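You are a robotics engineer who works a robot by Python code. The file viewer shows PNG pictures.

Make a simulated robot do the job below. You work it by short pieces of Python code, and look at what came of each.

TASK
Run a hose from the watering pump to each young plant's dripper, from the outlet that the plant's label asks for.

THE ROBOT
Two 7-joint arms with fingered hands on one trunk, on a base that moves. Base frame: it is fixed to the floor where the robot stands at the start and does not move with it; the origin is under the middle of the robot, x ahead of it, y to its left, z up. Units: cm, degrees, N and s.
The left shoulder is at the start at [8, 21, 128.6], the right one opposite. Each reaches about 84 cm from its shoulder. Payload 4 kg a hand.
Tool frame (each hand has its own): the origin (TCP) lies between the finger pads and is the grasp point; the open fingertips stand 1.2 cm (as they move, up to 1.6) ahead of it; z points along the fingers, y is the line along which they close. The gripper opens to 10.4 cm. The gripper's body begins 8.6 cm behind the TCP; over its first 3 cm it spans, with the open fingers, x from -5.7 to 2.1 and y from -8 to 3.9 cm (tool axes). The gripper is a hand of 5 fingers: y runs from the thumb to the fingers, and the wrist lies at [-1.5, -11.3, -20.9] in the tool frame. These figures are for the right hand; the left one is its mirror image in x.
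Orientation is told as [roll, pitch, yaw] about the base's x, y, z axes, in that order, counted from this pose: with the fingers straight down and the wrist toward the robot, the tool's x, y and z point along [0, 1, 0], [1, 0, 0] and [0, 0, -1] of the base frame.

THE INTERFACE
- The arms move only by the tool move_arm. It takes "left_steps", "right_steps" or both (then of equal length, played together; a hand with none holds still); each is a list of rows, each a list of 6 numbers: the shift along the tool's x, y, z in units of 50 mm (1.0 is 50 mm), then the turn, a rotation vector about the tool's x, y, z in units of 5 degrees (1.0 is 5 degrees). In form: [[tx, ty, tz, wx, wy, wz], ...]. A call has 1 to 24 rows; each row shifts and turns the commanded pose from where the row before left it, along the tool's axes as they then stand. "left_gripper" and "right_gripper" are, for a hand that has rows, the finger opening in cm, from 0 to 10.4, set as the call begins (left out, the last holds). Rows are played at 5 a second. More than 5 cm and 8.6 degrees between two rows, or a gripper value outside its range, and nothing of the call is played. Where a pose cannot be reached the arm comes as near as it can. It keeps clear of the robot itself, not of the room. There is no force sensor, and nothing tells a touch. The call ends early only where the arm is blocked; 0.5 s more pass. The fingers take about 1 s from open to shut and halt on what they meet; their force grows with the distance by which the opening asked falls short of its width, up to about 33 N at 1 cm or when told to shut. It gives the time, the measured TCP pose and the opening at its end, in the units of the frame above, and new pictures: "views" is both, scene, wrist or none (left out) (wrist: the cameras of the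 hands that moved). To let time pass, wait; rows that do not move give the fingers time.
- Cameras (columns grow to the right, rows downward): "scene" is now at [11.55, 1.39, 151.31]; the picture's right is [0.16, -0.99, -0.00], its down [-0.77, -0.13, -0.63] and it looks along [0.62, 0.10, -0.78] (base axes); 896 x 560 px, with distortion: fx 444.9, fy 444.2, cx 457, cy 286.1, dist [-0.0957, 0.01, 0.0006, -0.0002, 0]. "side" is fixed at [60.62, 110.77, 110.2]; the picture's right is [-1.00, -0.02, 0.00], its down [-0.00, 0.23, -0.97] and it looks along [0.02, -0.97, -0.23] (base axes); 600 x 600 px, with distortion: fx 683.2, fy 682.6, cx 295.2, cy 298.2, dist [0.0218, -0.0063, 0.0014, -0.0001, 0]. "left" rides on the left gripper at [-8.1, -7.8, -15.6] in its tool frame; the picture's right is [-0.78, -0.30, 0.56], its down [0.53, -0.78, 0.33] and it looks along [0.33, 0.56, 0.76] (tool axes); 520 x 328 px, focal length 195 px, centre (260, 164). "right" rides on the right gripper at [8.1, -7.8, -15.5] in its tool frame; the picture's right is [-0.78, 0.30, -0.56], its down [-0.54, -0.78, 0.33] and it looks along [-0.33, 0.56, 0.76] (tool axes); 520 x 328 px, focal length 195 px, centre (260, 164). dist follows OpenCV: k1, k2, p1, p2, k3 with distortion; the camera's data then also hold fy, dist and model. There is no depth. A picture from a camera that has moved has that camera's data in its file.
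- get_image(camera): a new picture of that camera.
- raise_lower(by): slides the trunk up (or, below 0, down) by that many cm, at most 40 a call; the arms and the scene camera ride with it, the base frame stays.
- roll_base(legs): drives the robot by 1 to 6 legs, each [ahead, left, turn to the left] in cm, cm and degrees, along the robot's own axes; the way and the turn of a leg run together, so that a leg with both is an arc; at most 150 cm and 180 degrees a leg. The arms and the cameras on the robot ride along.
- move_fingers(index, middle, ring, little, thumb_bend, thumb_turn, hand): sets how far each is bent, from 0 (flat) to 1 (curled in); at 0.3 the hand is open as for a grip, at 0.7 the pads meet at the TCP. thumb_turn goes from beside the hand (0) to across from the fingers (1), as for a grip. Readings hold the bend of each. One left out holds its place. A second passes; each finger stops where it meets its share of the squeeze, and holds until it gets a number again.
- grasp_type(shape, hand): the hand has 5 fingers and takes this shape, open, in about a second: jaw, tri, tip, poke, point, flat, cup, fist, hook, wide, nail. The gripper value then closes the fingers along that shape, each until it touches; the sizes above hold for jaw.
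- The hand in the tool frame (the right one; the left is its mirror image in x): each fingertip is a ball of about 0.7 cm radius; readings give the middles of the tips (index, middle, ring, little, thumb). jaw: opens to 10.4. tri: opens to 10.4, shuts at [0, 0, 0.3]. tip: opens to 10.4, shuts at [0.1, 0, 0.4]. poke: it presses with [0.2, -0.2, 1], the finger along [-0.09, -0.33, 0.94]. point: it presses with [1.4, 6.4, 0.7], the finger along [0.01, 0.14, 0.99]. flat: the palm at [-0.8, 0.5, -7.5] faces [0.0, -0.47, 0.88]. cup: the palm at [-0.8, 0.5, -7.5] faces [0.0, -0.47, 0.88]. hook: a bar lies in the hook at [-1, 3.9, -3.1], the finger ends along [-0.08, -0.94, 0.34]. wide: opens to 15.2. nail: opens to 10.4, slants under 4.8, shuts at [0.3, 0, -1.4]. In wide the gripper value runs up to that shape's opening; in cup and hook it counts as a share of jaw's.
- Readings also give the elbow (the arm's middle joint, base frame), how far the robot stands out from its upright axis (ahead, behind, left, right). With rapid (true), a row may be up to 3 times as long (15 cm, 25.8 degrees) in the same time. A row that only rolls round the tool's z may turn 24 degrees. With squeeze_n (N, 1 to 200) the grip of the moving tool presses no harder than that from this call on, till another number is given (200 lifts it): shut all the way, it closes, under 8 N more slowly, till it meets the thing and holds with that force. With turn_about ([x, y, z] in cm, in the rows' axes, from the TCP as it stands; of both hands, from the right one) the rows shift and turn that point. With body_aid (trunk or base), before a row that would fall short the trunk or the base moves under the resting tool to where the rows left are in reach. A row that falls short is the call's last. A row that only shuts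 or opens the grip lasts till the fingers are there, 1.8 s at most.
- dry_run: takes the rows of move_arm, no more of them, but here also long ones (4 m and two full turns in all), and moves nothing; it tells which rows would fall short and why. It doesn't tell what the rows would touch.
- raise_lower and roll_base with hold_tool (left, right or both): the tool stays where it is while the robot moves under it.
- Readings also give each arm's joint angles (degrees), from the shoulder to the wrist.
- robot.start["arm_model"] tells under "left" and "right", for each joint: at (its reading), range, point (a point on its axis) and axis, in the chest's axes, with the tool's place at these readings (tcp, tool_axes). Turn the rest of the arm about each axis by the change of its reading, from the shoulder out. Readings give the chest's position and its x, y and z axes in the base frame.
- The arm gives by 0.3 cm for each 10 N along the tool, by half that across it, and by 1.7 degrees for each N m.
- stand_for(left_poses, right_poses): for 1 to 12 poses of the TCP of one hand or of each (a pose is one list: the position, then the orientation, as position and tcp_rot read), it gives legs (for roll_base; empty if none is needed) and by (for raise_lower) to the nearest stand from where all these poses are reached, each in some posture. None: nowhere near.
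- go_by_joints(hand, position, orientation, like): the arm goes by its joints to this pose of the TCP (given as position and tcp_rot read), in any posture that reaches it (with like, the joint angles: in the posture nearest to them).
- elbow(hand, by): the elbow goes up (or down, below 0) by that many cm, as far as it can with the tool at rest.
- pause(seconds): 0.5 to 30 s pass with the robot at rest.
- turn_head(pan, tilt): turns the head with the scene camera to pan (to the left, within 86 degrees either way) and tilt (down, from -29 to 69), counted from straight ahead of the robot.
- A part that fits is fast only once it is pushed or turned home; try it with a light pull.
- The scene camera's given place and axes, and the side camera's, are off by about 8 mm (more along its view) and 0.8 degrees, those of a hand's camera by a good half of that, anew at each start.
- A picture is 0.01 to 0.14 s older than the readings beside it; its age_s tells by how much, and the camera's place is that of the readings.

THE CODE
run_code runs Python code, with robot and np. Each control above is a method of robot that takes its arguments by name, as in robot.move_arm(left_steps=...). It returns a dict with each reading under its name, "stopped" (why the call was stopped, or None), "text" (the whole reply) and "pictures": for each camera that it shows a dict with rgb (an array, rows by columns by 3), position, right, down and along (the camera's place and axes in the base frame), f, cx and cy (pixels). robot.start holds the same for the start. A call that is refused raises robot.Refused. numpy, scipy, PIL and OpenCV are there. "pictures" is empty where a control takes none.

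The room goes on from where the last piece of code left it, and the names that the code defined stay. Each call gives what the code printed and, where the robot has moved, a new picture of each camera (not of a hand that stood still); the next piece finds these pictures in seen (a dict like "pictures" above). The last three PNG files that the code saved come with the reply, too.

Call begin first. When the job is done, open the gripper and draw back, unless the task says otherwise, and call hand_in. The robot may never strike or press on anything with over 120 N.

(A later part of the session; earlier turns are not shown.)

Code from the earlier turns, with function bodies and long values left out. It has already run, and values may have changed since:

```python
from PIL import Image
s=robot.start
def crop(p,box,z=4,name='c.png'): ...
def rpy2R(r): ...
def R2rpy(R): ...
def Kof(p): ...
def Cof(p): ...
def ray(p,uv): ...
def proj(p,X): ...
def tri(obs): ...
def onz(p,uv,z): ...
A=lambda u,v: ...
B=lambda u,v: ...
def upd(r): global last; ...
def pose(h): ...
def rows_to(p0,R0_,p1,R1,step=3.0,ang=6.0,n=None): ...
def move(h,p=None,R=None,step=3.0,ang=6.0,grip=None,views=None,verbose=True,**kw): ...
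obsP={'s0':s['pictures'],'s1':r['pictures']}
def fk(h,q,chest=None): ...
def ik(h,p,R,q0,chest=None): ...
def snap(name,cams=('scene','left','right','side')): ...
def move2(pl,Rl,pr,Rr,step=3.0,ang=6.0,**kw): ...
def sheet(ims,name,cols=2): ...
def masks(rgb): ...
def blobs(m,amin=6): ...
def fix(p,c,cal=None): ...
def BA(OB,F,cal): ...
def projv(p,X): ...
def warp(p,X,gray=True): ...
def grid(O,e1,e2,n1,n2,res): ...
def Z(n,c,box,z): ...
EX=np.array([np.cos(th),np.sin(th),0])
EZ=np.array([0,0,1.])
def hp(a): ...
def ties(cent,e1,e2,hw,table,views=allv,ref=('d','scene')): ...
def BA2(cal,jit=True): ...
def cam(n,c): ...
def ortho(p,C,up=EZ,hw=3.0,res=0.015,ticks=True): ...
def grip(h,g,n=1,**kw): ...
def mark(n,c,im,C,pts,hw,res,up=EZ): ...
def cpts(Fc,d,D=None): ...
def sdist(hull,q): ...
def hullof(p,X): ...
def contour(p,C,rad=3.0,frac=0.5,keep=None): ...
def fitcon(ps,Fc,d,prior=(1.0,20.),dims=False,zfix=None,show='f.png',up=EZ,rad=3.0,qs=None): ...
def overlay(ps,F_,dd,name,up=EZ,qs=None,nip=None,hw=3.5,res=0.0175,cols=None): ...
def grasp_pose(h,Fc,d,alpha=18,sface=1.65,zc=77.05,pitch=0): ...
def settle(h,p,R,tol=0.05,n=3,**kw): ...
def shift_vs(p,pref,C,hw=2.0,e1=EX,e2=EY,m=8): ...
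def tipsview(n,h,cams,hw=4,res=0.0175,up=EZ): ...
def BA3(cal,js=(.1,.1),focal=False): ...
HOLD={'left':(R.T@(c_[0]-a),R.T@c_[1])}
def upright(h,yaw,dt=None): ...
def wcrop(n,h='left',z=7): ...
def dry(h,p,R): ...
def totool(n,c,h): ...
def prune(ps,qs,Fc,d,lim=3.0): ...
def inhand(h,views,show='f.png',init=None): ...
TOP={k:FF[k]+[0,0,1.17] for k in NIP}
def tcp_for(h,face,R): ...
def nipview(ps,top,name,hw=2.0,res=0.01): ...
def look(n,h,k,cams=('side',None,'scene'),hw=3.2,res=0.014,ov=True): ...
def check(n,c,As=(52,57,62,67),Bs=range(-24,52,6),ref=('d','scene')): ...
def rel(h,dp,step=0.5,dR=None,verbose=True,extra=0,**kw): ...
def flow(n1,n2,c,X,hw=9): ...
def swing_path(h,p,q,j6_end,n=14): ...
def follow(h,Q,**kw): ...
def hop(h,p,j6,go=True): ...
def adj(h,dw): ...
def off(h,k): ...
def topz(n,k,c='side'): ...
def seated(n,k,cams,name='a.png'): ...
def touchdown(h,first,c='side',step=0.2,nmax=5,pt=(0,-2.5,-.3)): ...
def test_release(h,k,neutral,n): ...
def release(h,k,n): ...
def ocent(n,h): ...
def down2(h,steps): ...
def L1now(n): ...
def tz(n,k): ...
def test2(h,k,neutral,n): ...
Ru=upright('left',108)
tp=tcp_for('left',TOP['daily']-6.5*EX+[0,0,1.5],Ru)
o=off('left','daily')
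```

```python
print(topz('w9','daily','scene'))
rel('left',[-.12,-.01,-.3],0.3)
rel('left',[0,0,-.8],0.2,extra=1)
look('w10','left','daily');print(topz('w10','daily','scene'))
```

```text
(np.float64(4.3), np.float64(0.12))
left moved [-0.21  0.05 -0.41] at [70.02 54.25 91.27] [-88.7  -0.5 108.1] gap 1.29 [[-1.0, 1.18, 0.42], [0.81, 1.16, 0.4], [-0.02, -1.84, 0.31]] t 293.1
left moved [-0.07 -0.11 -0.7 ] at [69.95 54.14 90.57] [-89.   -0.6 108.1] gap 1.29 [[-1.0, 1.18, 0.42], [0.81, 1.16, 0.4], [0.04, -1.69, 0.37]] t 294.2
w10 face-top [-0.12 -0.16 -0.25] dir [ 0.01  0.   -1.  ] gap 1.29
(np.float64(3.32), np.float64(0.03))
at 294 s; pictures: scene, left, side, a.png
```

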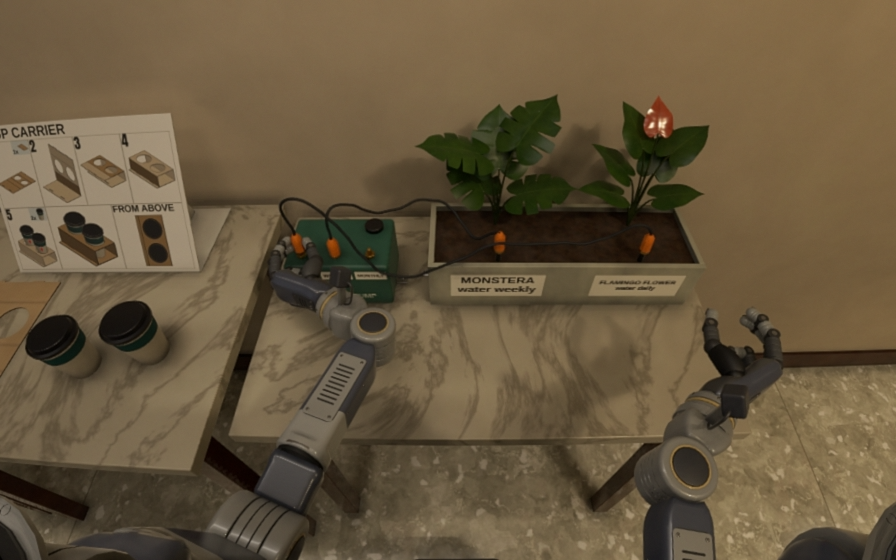

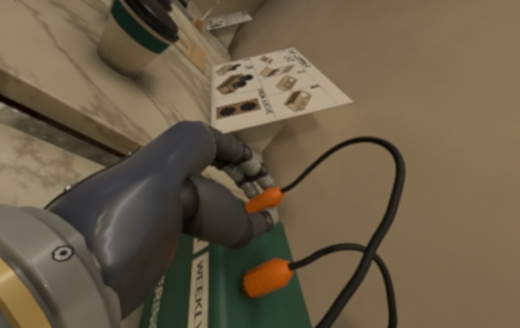

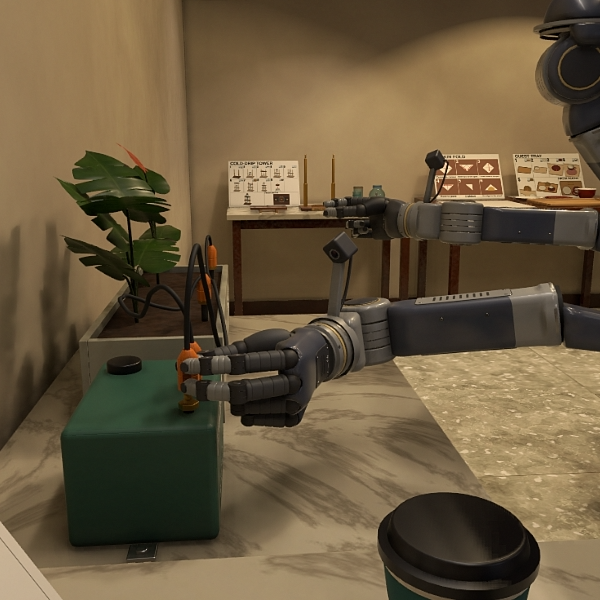

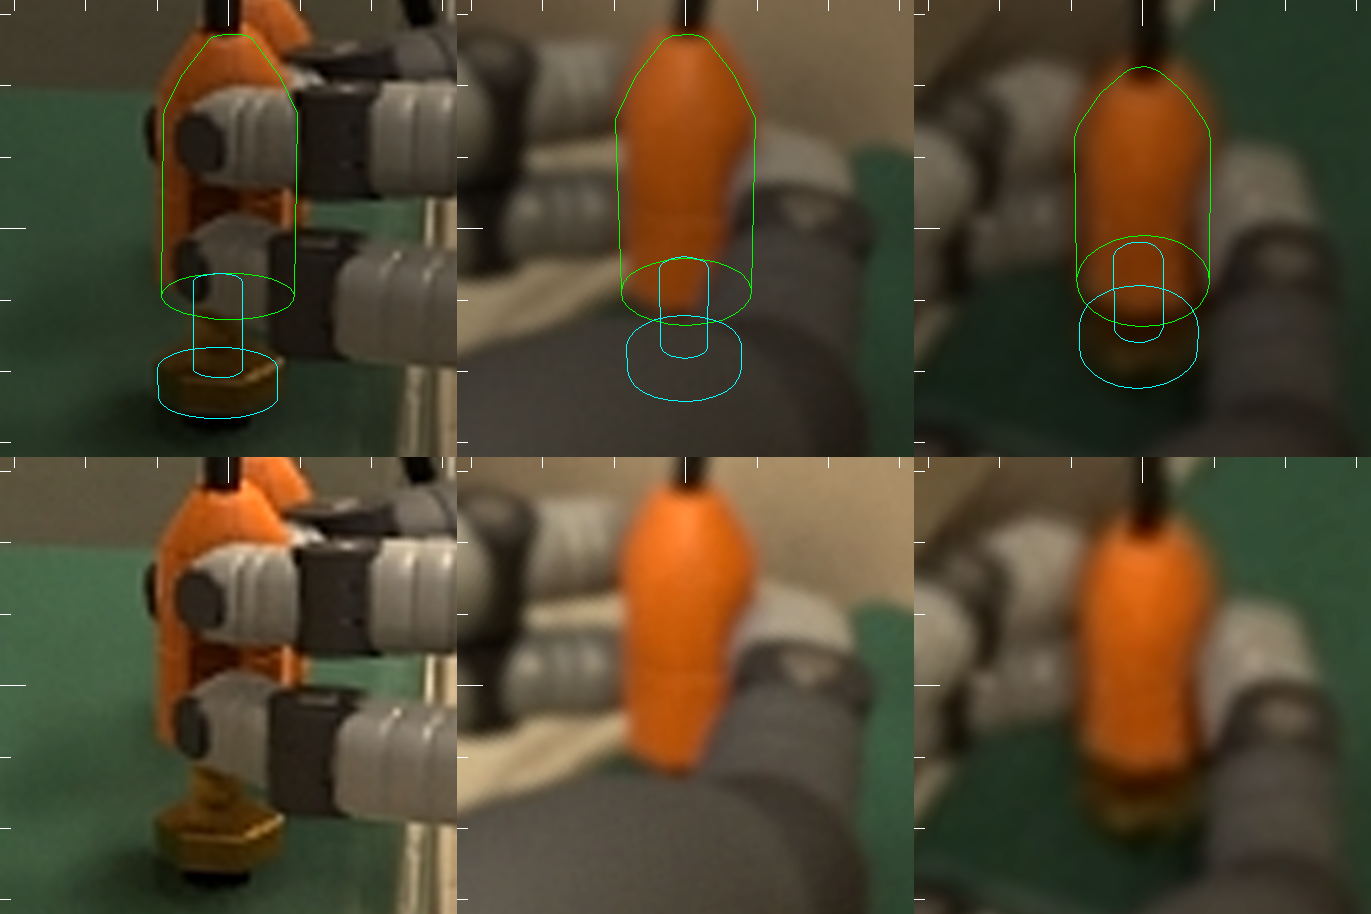

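```python
rel('left',[0,0,-.6],0.2,extra=1);z1=tz('w11','daily');print(z1)
if z1[0][0]<3.05:
    grip('left',0,2,squeeze_n=20)
    for i in range(3):
        rel('left',[0,0,-.35],0.2,extra=1);print(tz('w11','daily'))
look('w11','left','daily')
```

```text
left moved [ 0.08  0.   -0.46] at [70.03 54.14 90.11] [-88.6  -0.3 108.1] gap 1.28 [[-1.0, 1.18, 0.42], [0.89, 1.2, 0.34], [0.04, -1.69, 0.37]] t 295.3
((np.float64(2.72), np.float64(0.01)), (np.float64(3.12), np.float64(0.51)))
gap 1.13 tips [[-1.0, 1.18, 0.42], [0.99, 1.14, 0.43], [-0.02, -1.63, 0.25]] [0.66, 0.66, 1.0, 1.0, 0.63, 1.0]
left moved [-0.03  0.04 -0.12] at [70.02 54.17 89.97] [-88.9  -0.2 108. ] gap 1.12 [[-1.0, 1.18, 0.42], [0.99, 1.14, 0.43], [-0.05, -1.65, 0.28]] t 296.8
((np.float64(2.64), np.float64(-0.1)), (np.float64(3.0), np.float64(0.51)))
left moved [-0.05  0.02 -0.16] at [69.97 54.19 89.81] [-89.1  -0.3 108.1] gap 1.12 [[-1.0, 1.18, 0.42], [0.99, 1.14, 0.43], [-0.05, -1.65, 0.28]] t 297.6
((np.float64(2.56), np.float64(-0.08)), (np.float64(2.92), np.float64(0.51)))
left moved [ 0.08 -0.01 -0.35] at [70.05 54.18 89.46] [-89.1  -0.2 108.1] gap 1.05 [[-1.0, 1.18, 0.42], [0.99, 1.14, 0.43], [-0.05, -1.65, 0.28]] t 298.4
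((np.float64(2.16), np.float64(-0.05)), (np.float64(2.48), np.float64(0.52)))
w11 face-top [-0.01 -0.13 -1.36] dir [ 0.02 -0.   -1.  ] gap 1.05
at 298 s; pictures: scene, left, side, a.png
```

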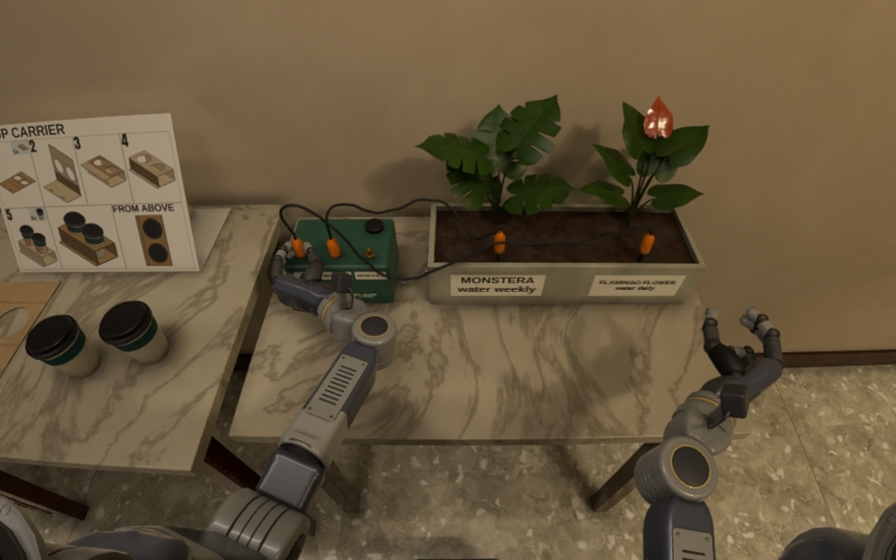

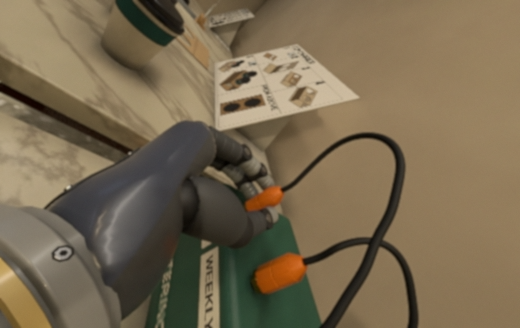

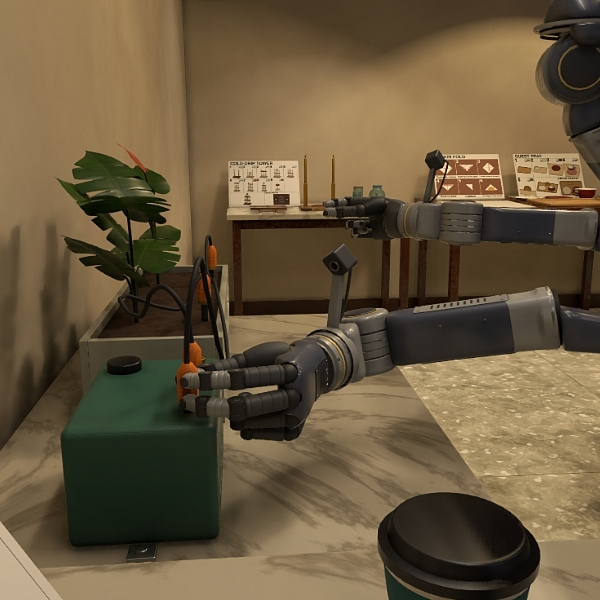

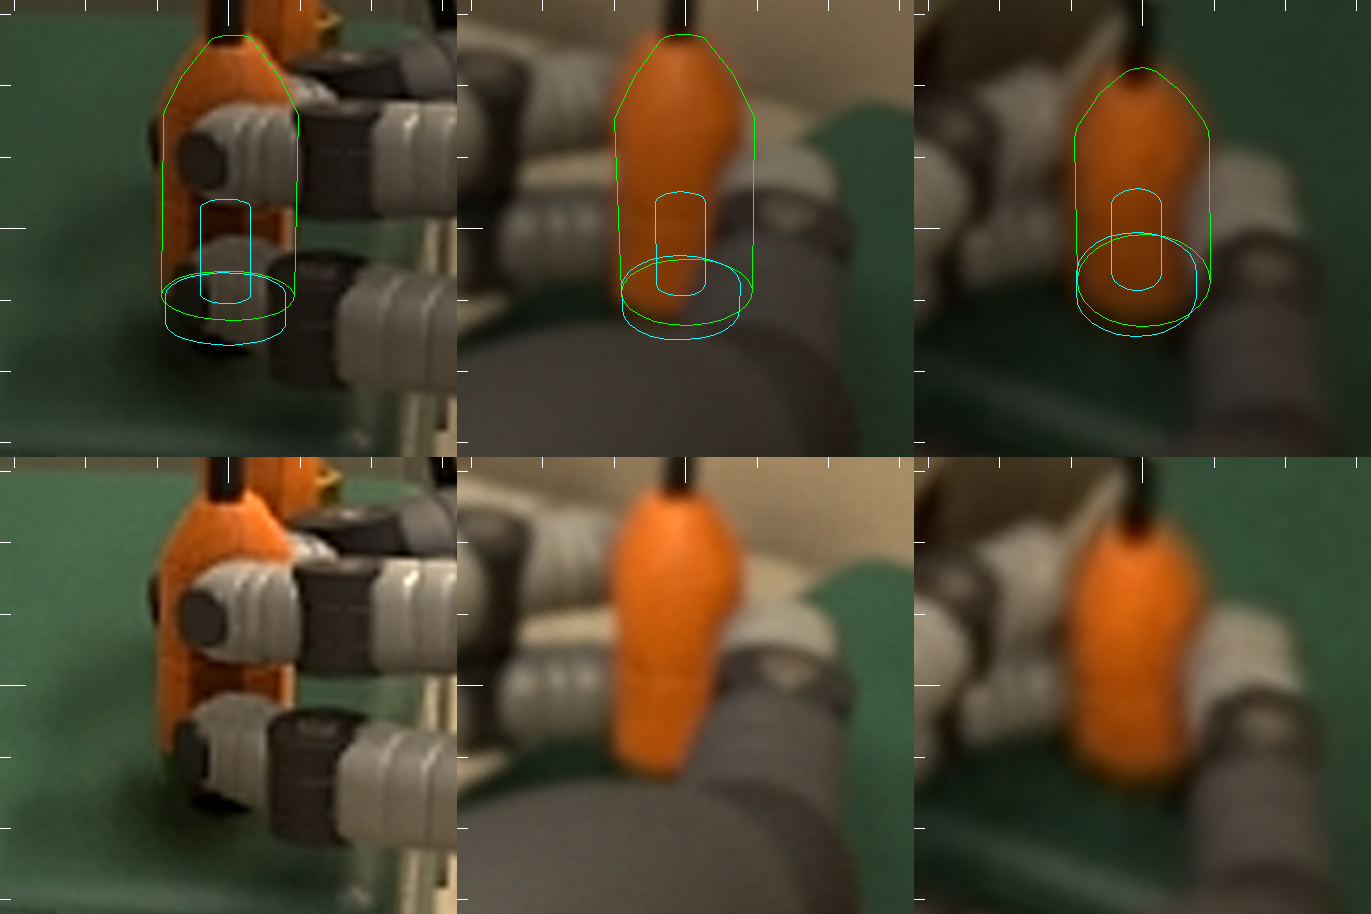

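```python
test2('left','daily',0.65,'w12')
grip('left',3.1,4)
a,R=pose('left');z=R[:,2].copy();z[2]=0;z/=np.linalg.norm(z)
rel('left',[0,0,0.5]-3*z,0.7);rel('left',[0,0,2]-7*z,1.5)
snap('w13');seated('w13','daily',('side','left','scene'))
```

```text
left moved [ 0.02 -0.01 -0.02] at [70.07 54.17 89.44] [-89.3  -0.2 108.1] gap 1.06 [[-1.0, 1.18, 0.42], [0.99, 1.14, 0.43], [-0.05, -1.65, 0.28]] t 299.2
push ((np.float64(2.16), np.float64(-0.04)), (np.float64(2.5), np.float64(0.55)))
left moved [-0.1   0.09  0.08] at [69.97 54.26 89.52] [-88.5  -0.1 108. ] gap 1.07 [[-1.0, 1.18, 0.42], [0.99, 1.14, 0.43], [0.14, -1.6, 0.28]] t 300.5
neutral ((np.float64(2.16), np.float64(-0.02)), (np.float64(2.48), np.float64(0.51)))
left moved [0.01 0.02 0.04] at [69.98 54.28 89.56] [-88.4   0.  108. ] gap 1.04 [[-0.92, 1.12, 0.31], [0.54, 1.07, 0.51], [0.21, -1.72, 0.29]] t 301.6
pull ((np.float64(2.2), np.float64(0.06)), (np.float64(2.54), np.float64(0.55)))
left moved [-0.02 -0.01 -0.04] at [69.96 54.27 89.52] [-88.7  -0.5 108.1] gap 1.09 [[-0.92, 1.12, 0.31], [0.67, 1.17, 0.43], [0.1, -1.71, 0.21]] t 302.5
back ((np.float64(2.2), np.float64(0.06)), (np.float64(2.54), np.float64(0.53)))
gap 3.17 tips [[-0.92, 2.21, 0.36], [0.77, 2.2, 0.43], [-0.03, -2.42, 0.31]] [0.58, 0.58, 0.95, 0.96, 0.57, 1.0]
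left moved [-2.7  -0.83  0.6 ] at [67.22 53.3  89.82] [-88.5  -0.5 108. ] gap 3.17 [[-0.92, 2.21, 0.36], [0.77, 2.2, 0.43], [-0.03, -2.42, 0.31]] t 305.7
left moved [-6.71 -2.2   1.98] at [60.51 51.1  91.8 ] [-88.5  -0.5 108. ] gap 3.17 [[-0.92, 2.21, 0.36], [0.77, 2.2, 0.43], [-0.03, -2.42, 0.31]] t 307.2
at 307 s; pictures: scene, left, side, a.png
```

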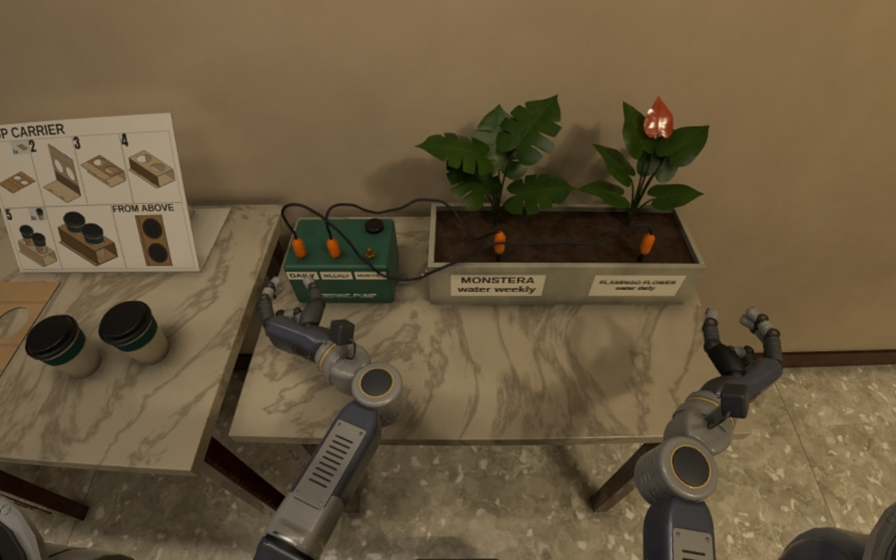

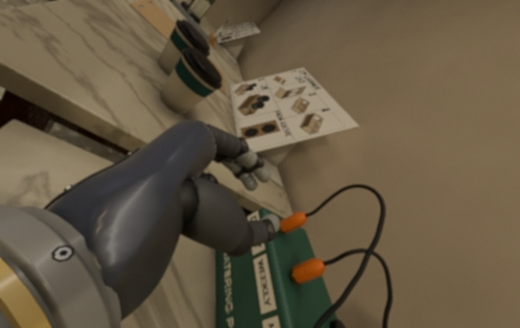

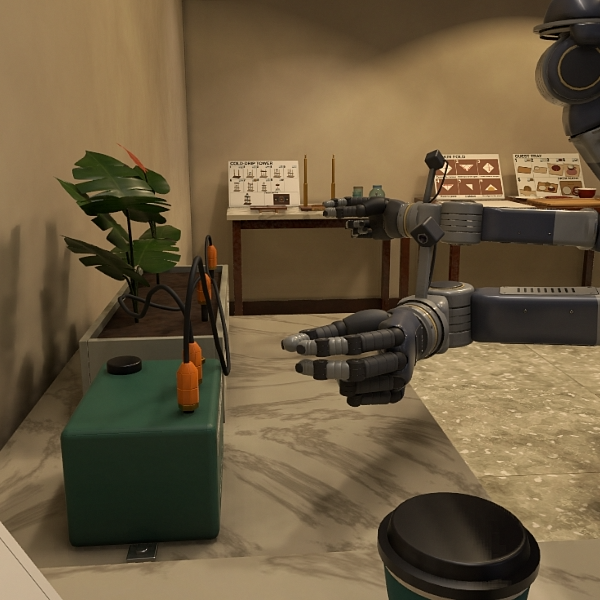

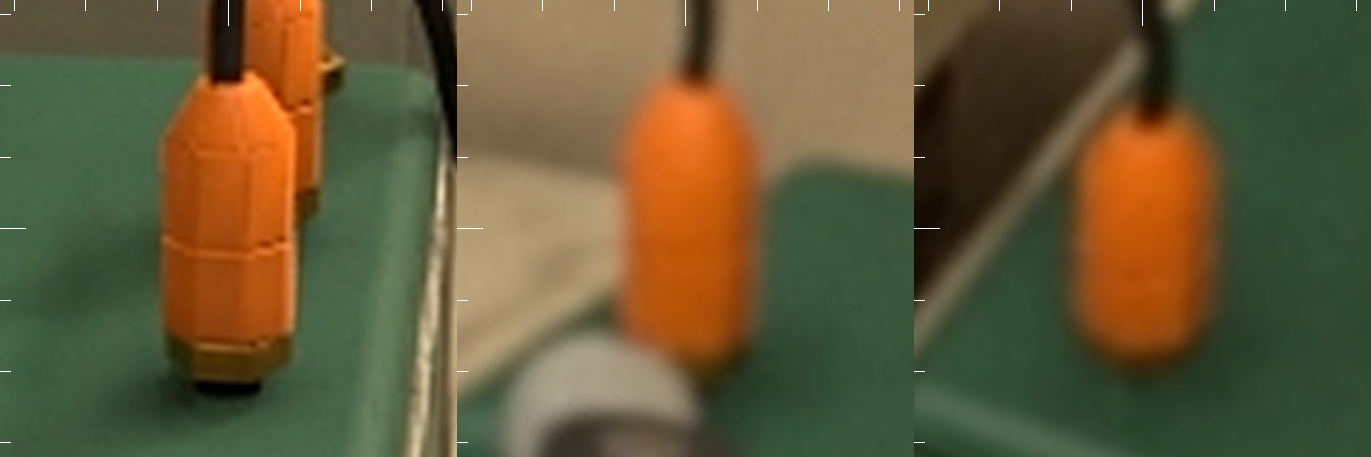

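```python
move('right',[58,8,92],[90,0,-84],verbose=False);snap('x0',('right',))
move2([52,48,100],[-90,0,96],[52,-10,100],[90,0,-88],left_gripper=10.0,right_gripper=10.0)
upd(robot.pause(seconds=6));snap('x1')
ims=[]
for k,vs in(('daily',[('x1','side'),('x1','scene')]),('weekly',[('w13','left'),('x1','scene')]),('mon',[('x0','right'),('x1','scene')]),('fla',[('x1','side'),('x1','scene')])):
    ims+=[np.clip(ortho(cam(*v),TOP[k]+[0,0,.3],EZ,3.2,.017)*1.4,0,255).astype(np.uint8) for v in vs];print(k,topz('x1',k,'scene'))
sheet(ims,'a.png',4)
crop(obsP['x1']['scene'],(260,170,720,320),3.4,'b.png')
df=np.abs(obsP['x1']['side']['rgb'].astype(int)-s['pictures']['side']['rgb']).mean(2)
Image.fromarray(np.clip(df*4,0,255).astype(np.uint8)).save('c.png')
```

```text
left [ 52.03  48.07 100.04] [-89.9   0.   95.9] [ -2. -18. -20. 115.  89.  58.  -9.]
right [ 51.89  -9.86 100.1 ] [ 90.    0.1 -87.8] [ 12. -35.  -5. 124.  86.  33.   1.]
daily (np.float64(2.24), np.float64(0.01))
weekly (np.float64(2.1), np.float64(-0.02))
mon (np.float64(2.52), np.float64(-0.04))
fla (np.float64(2.4), np.float64(-0.01))
at 317 s; pictures: scene, right, left, side, a.png, b.png, c.png
```

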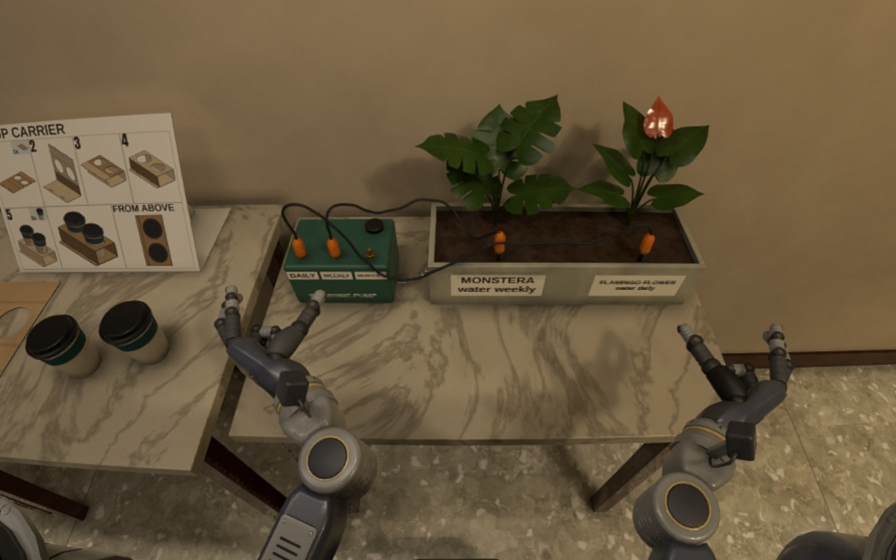

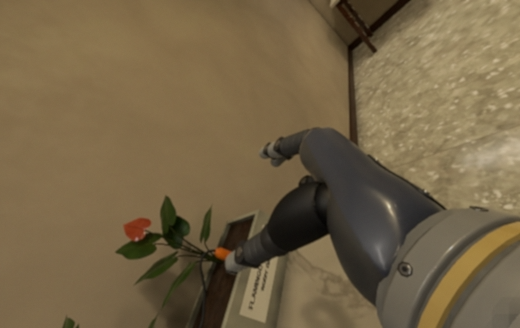

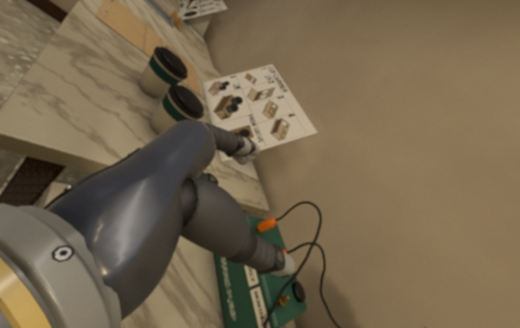

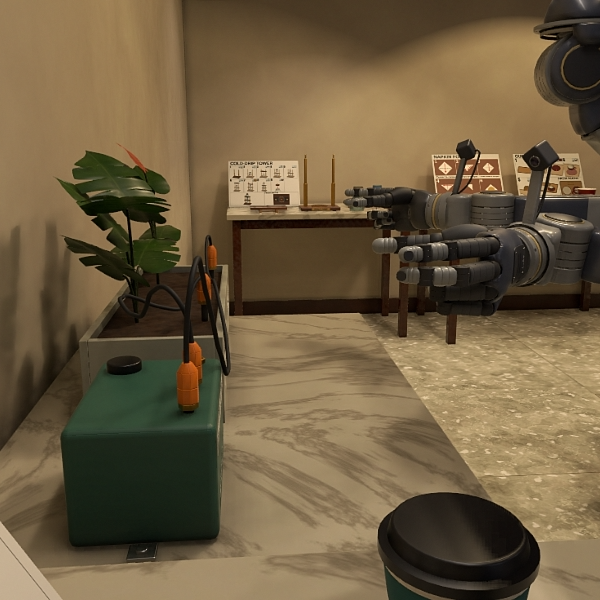

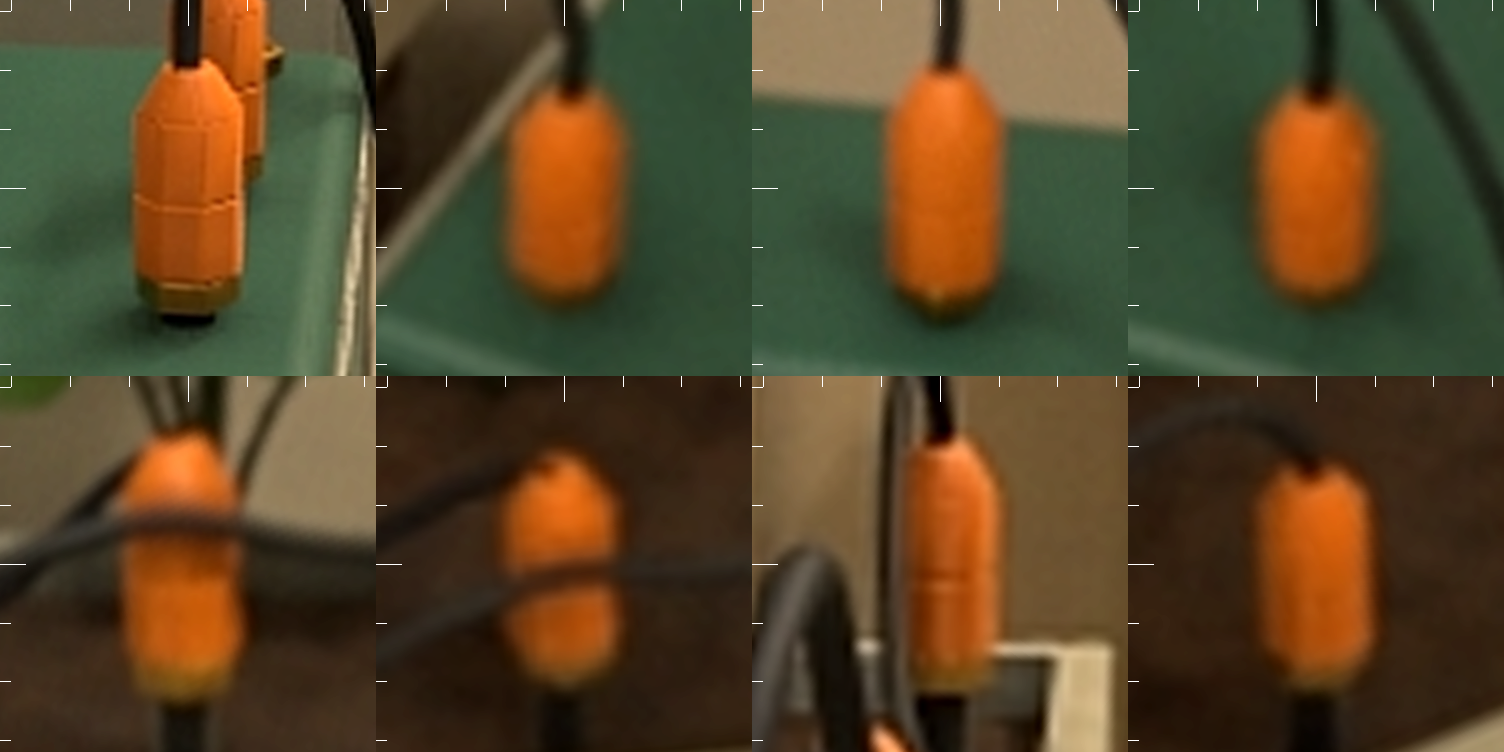

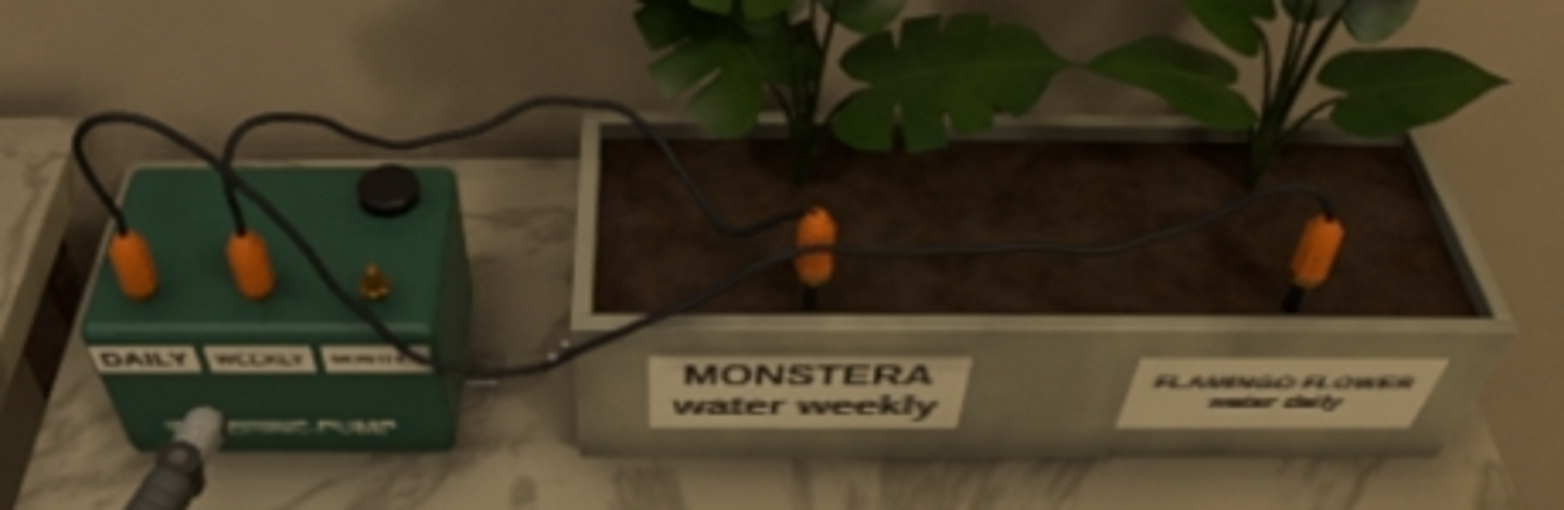

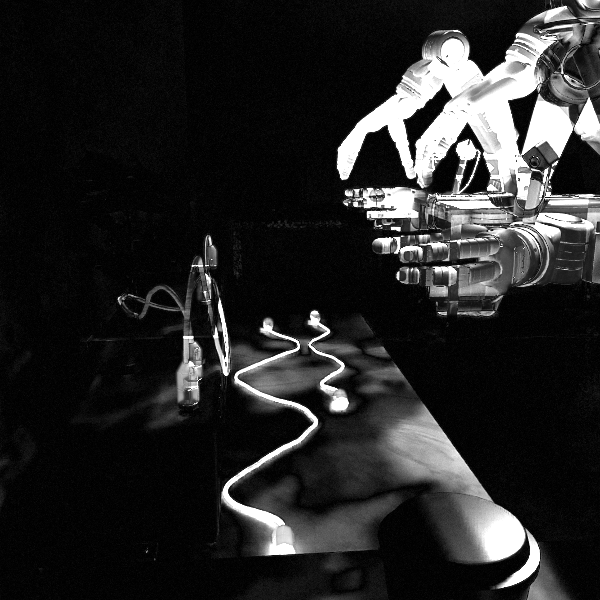

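Request:
hand_in()

```text
Handed in.
```

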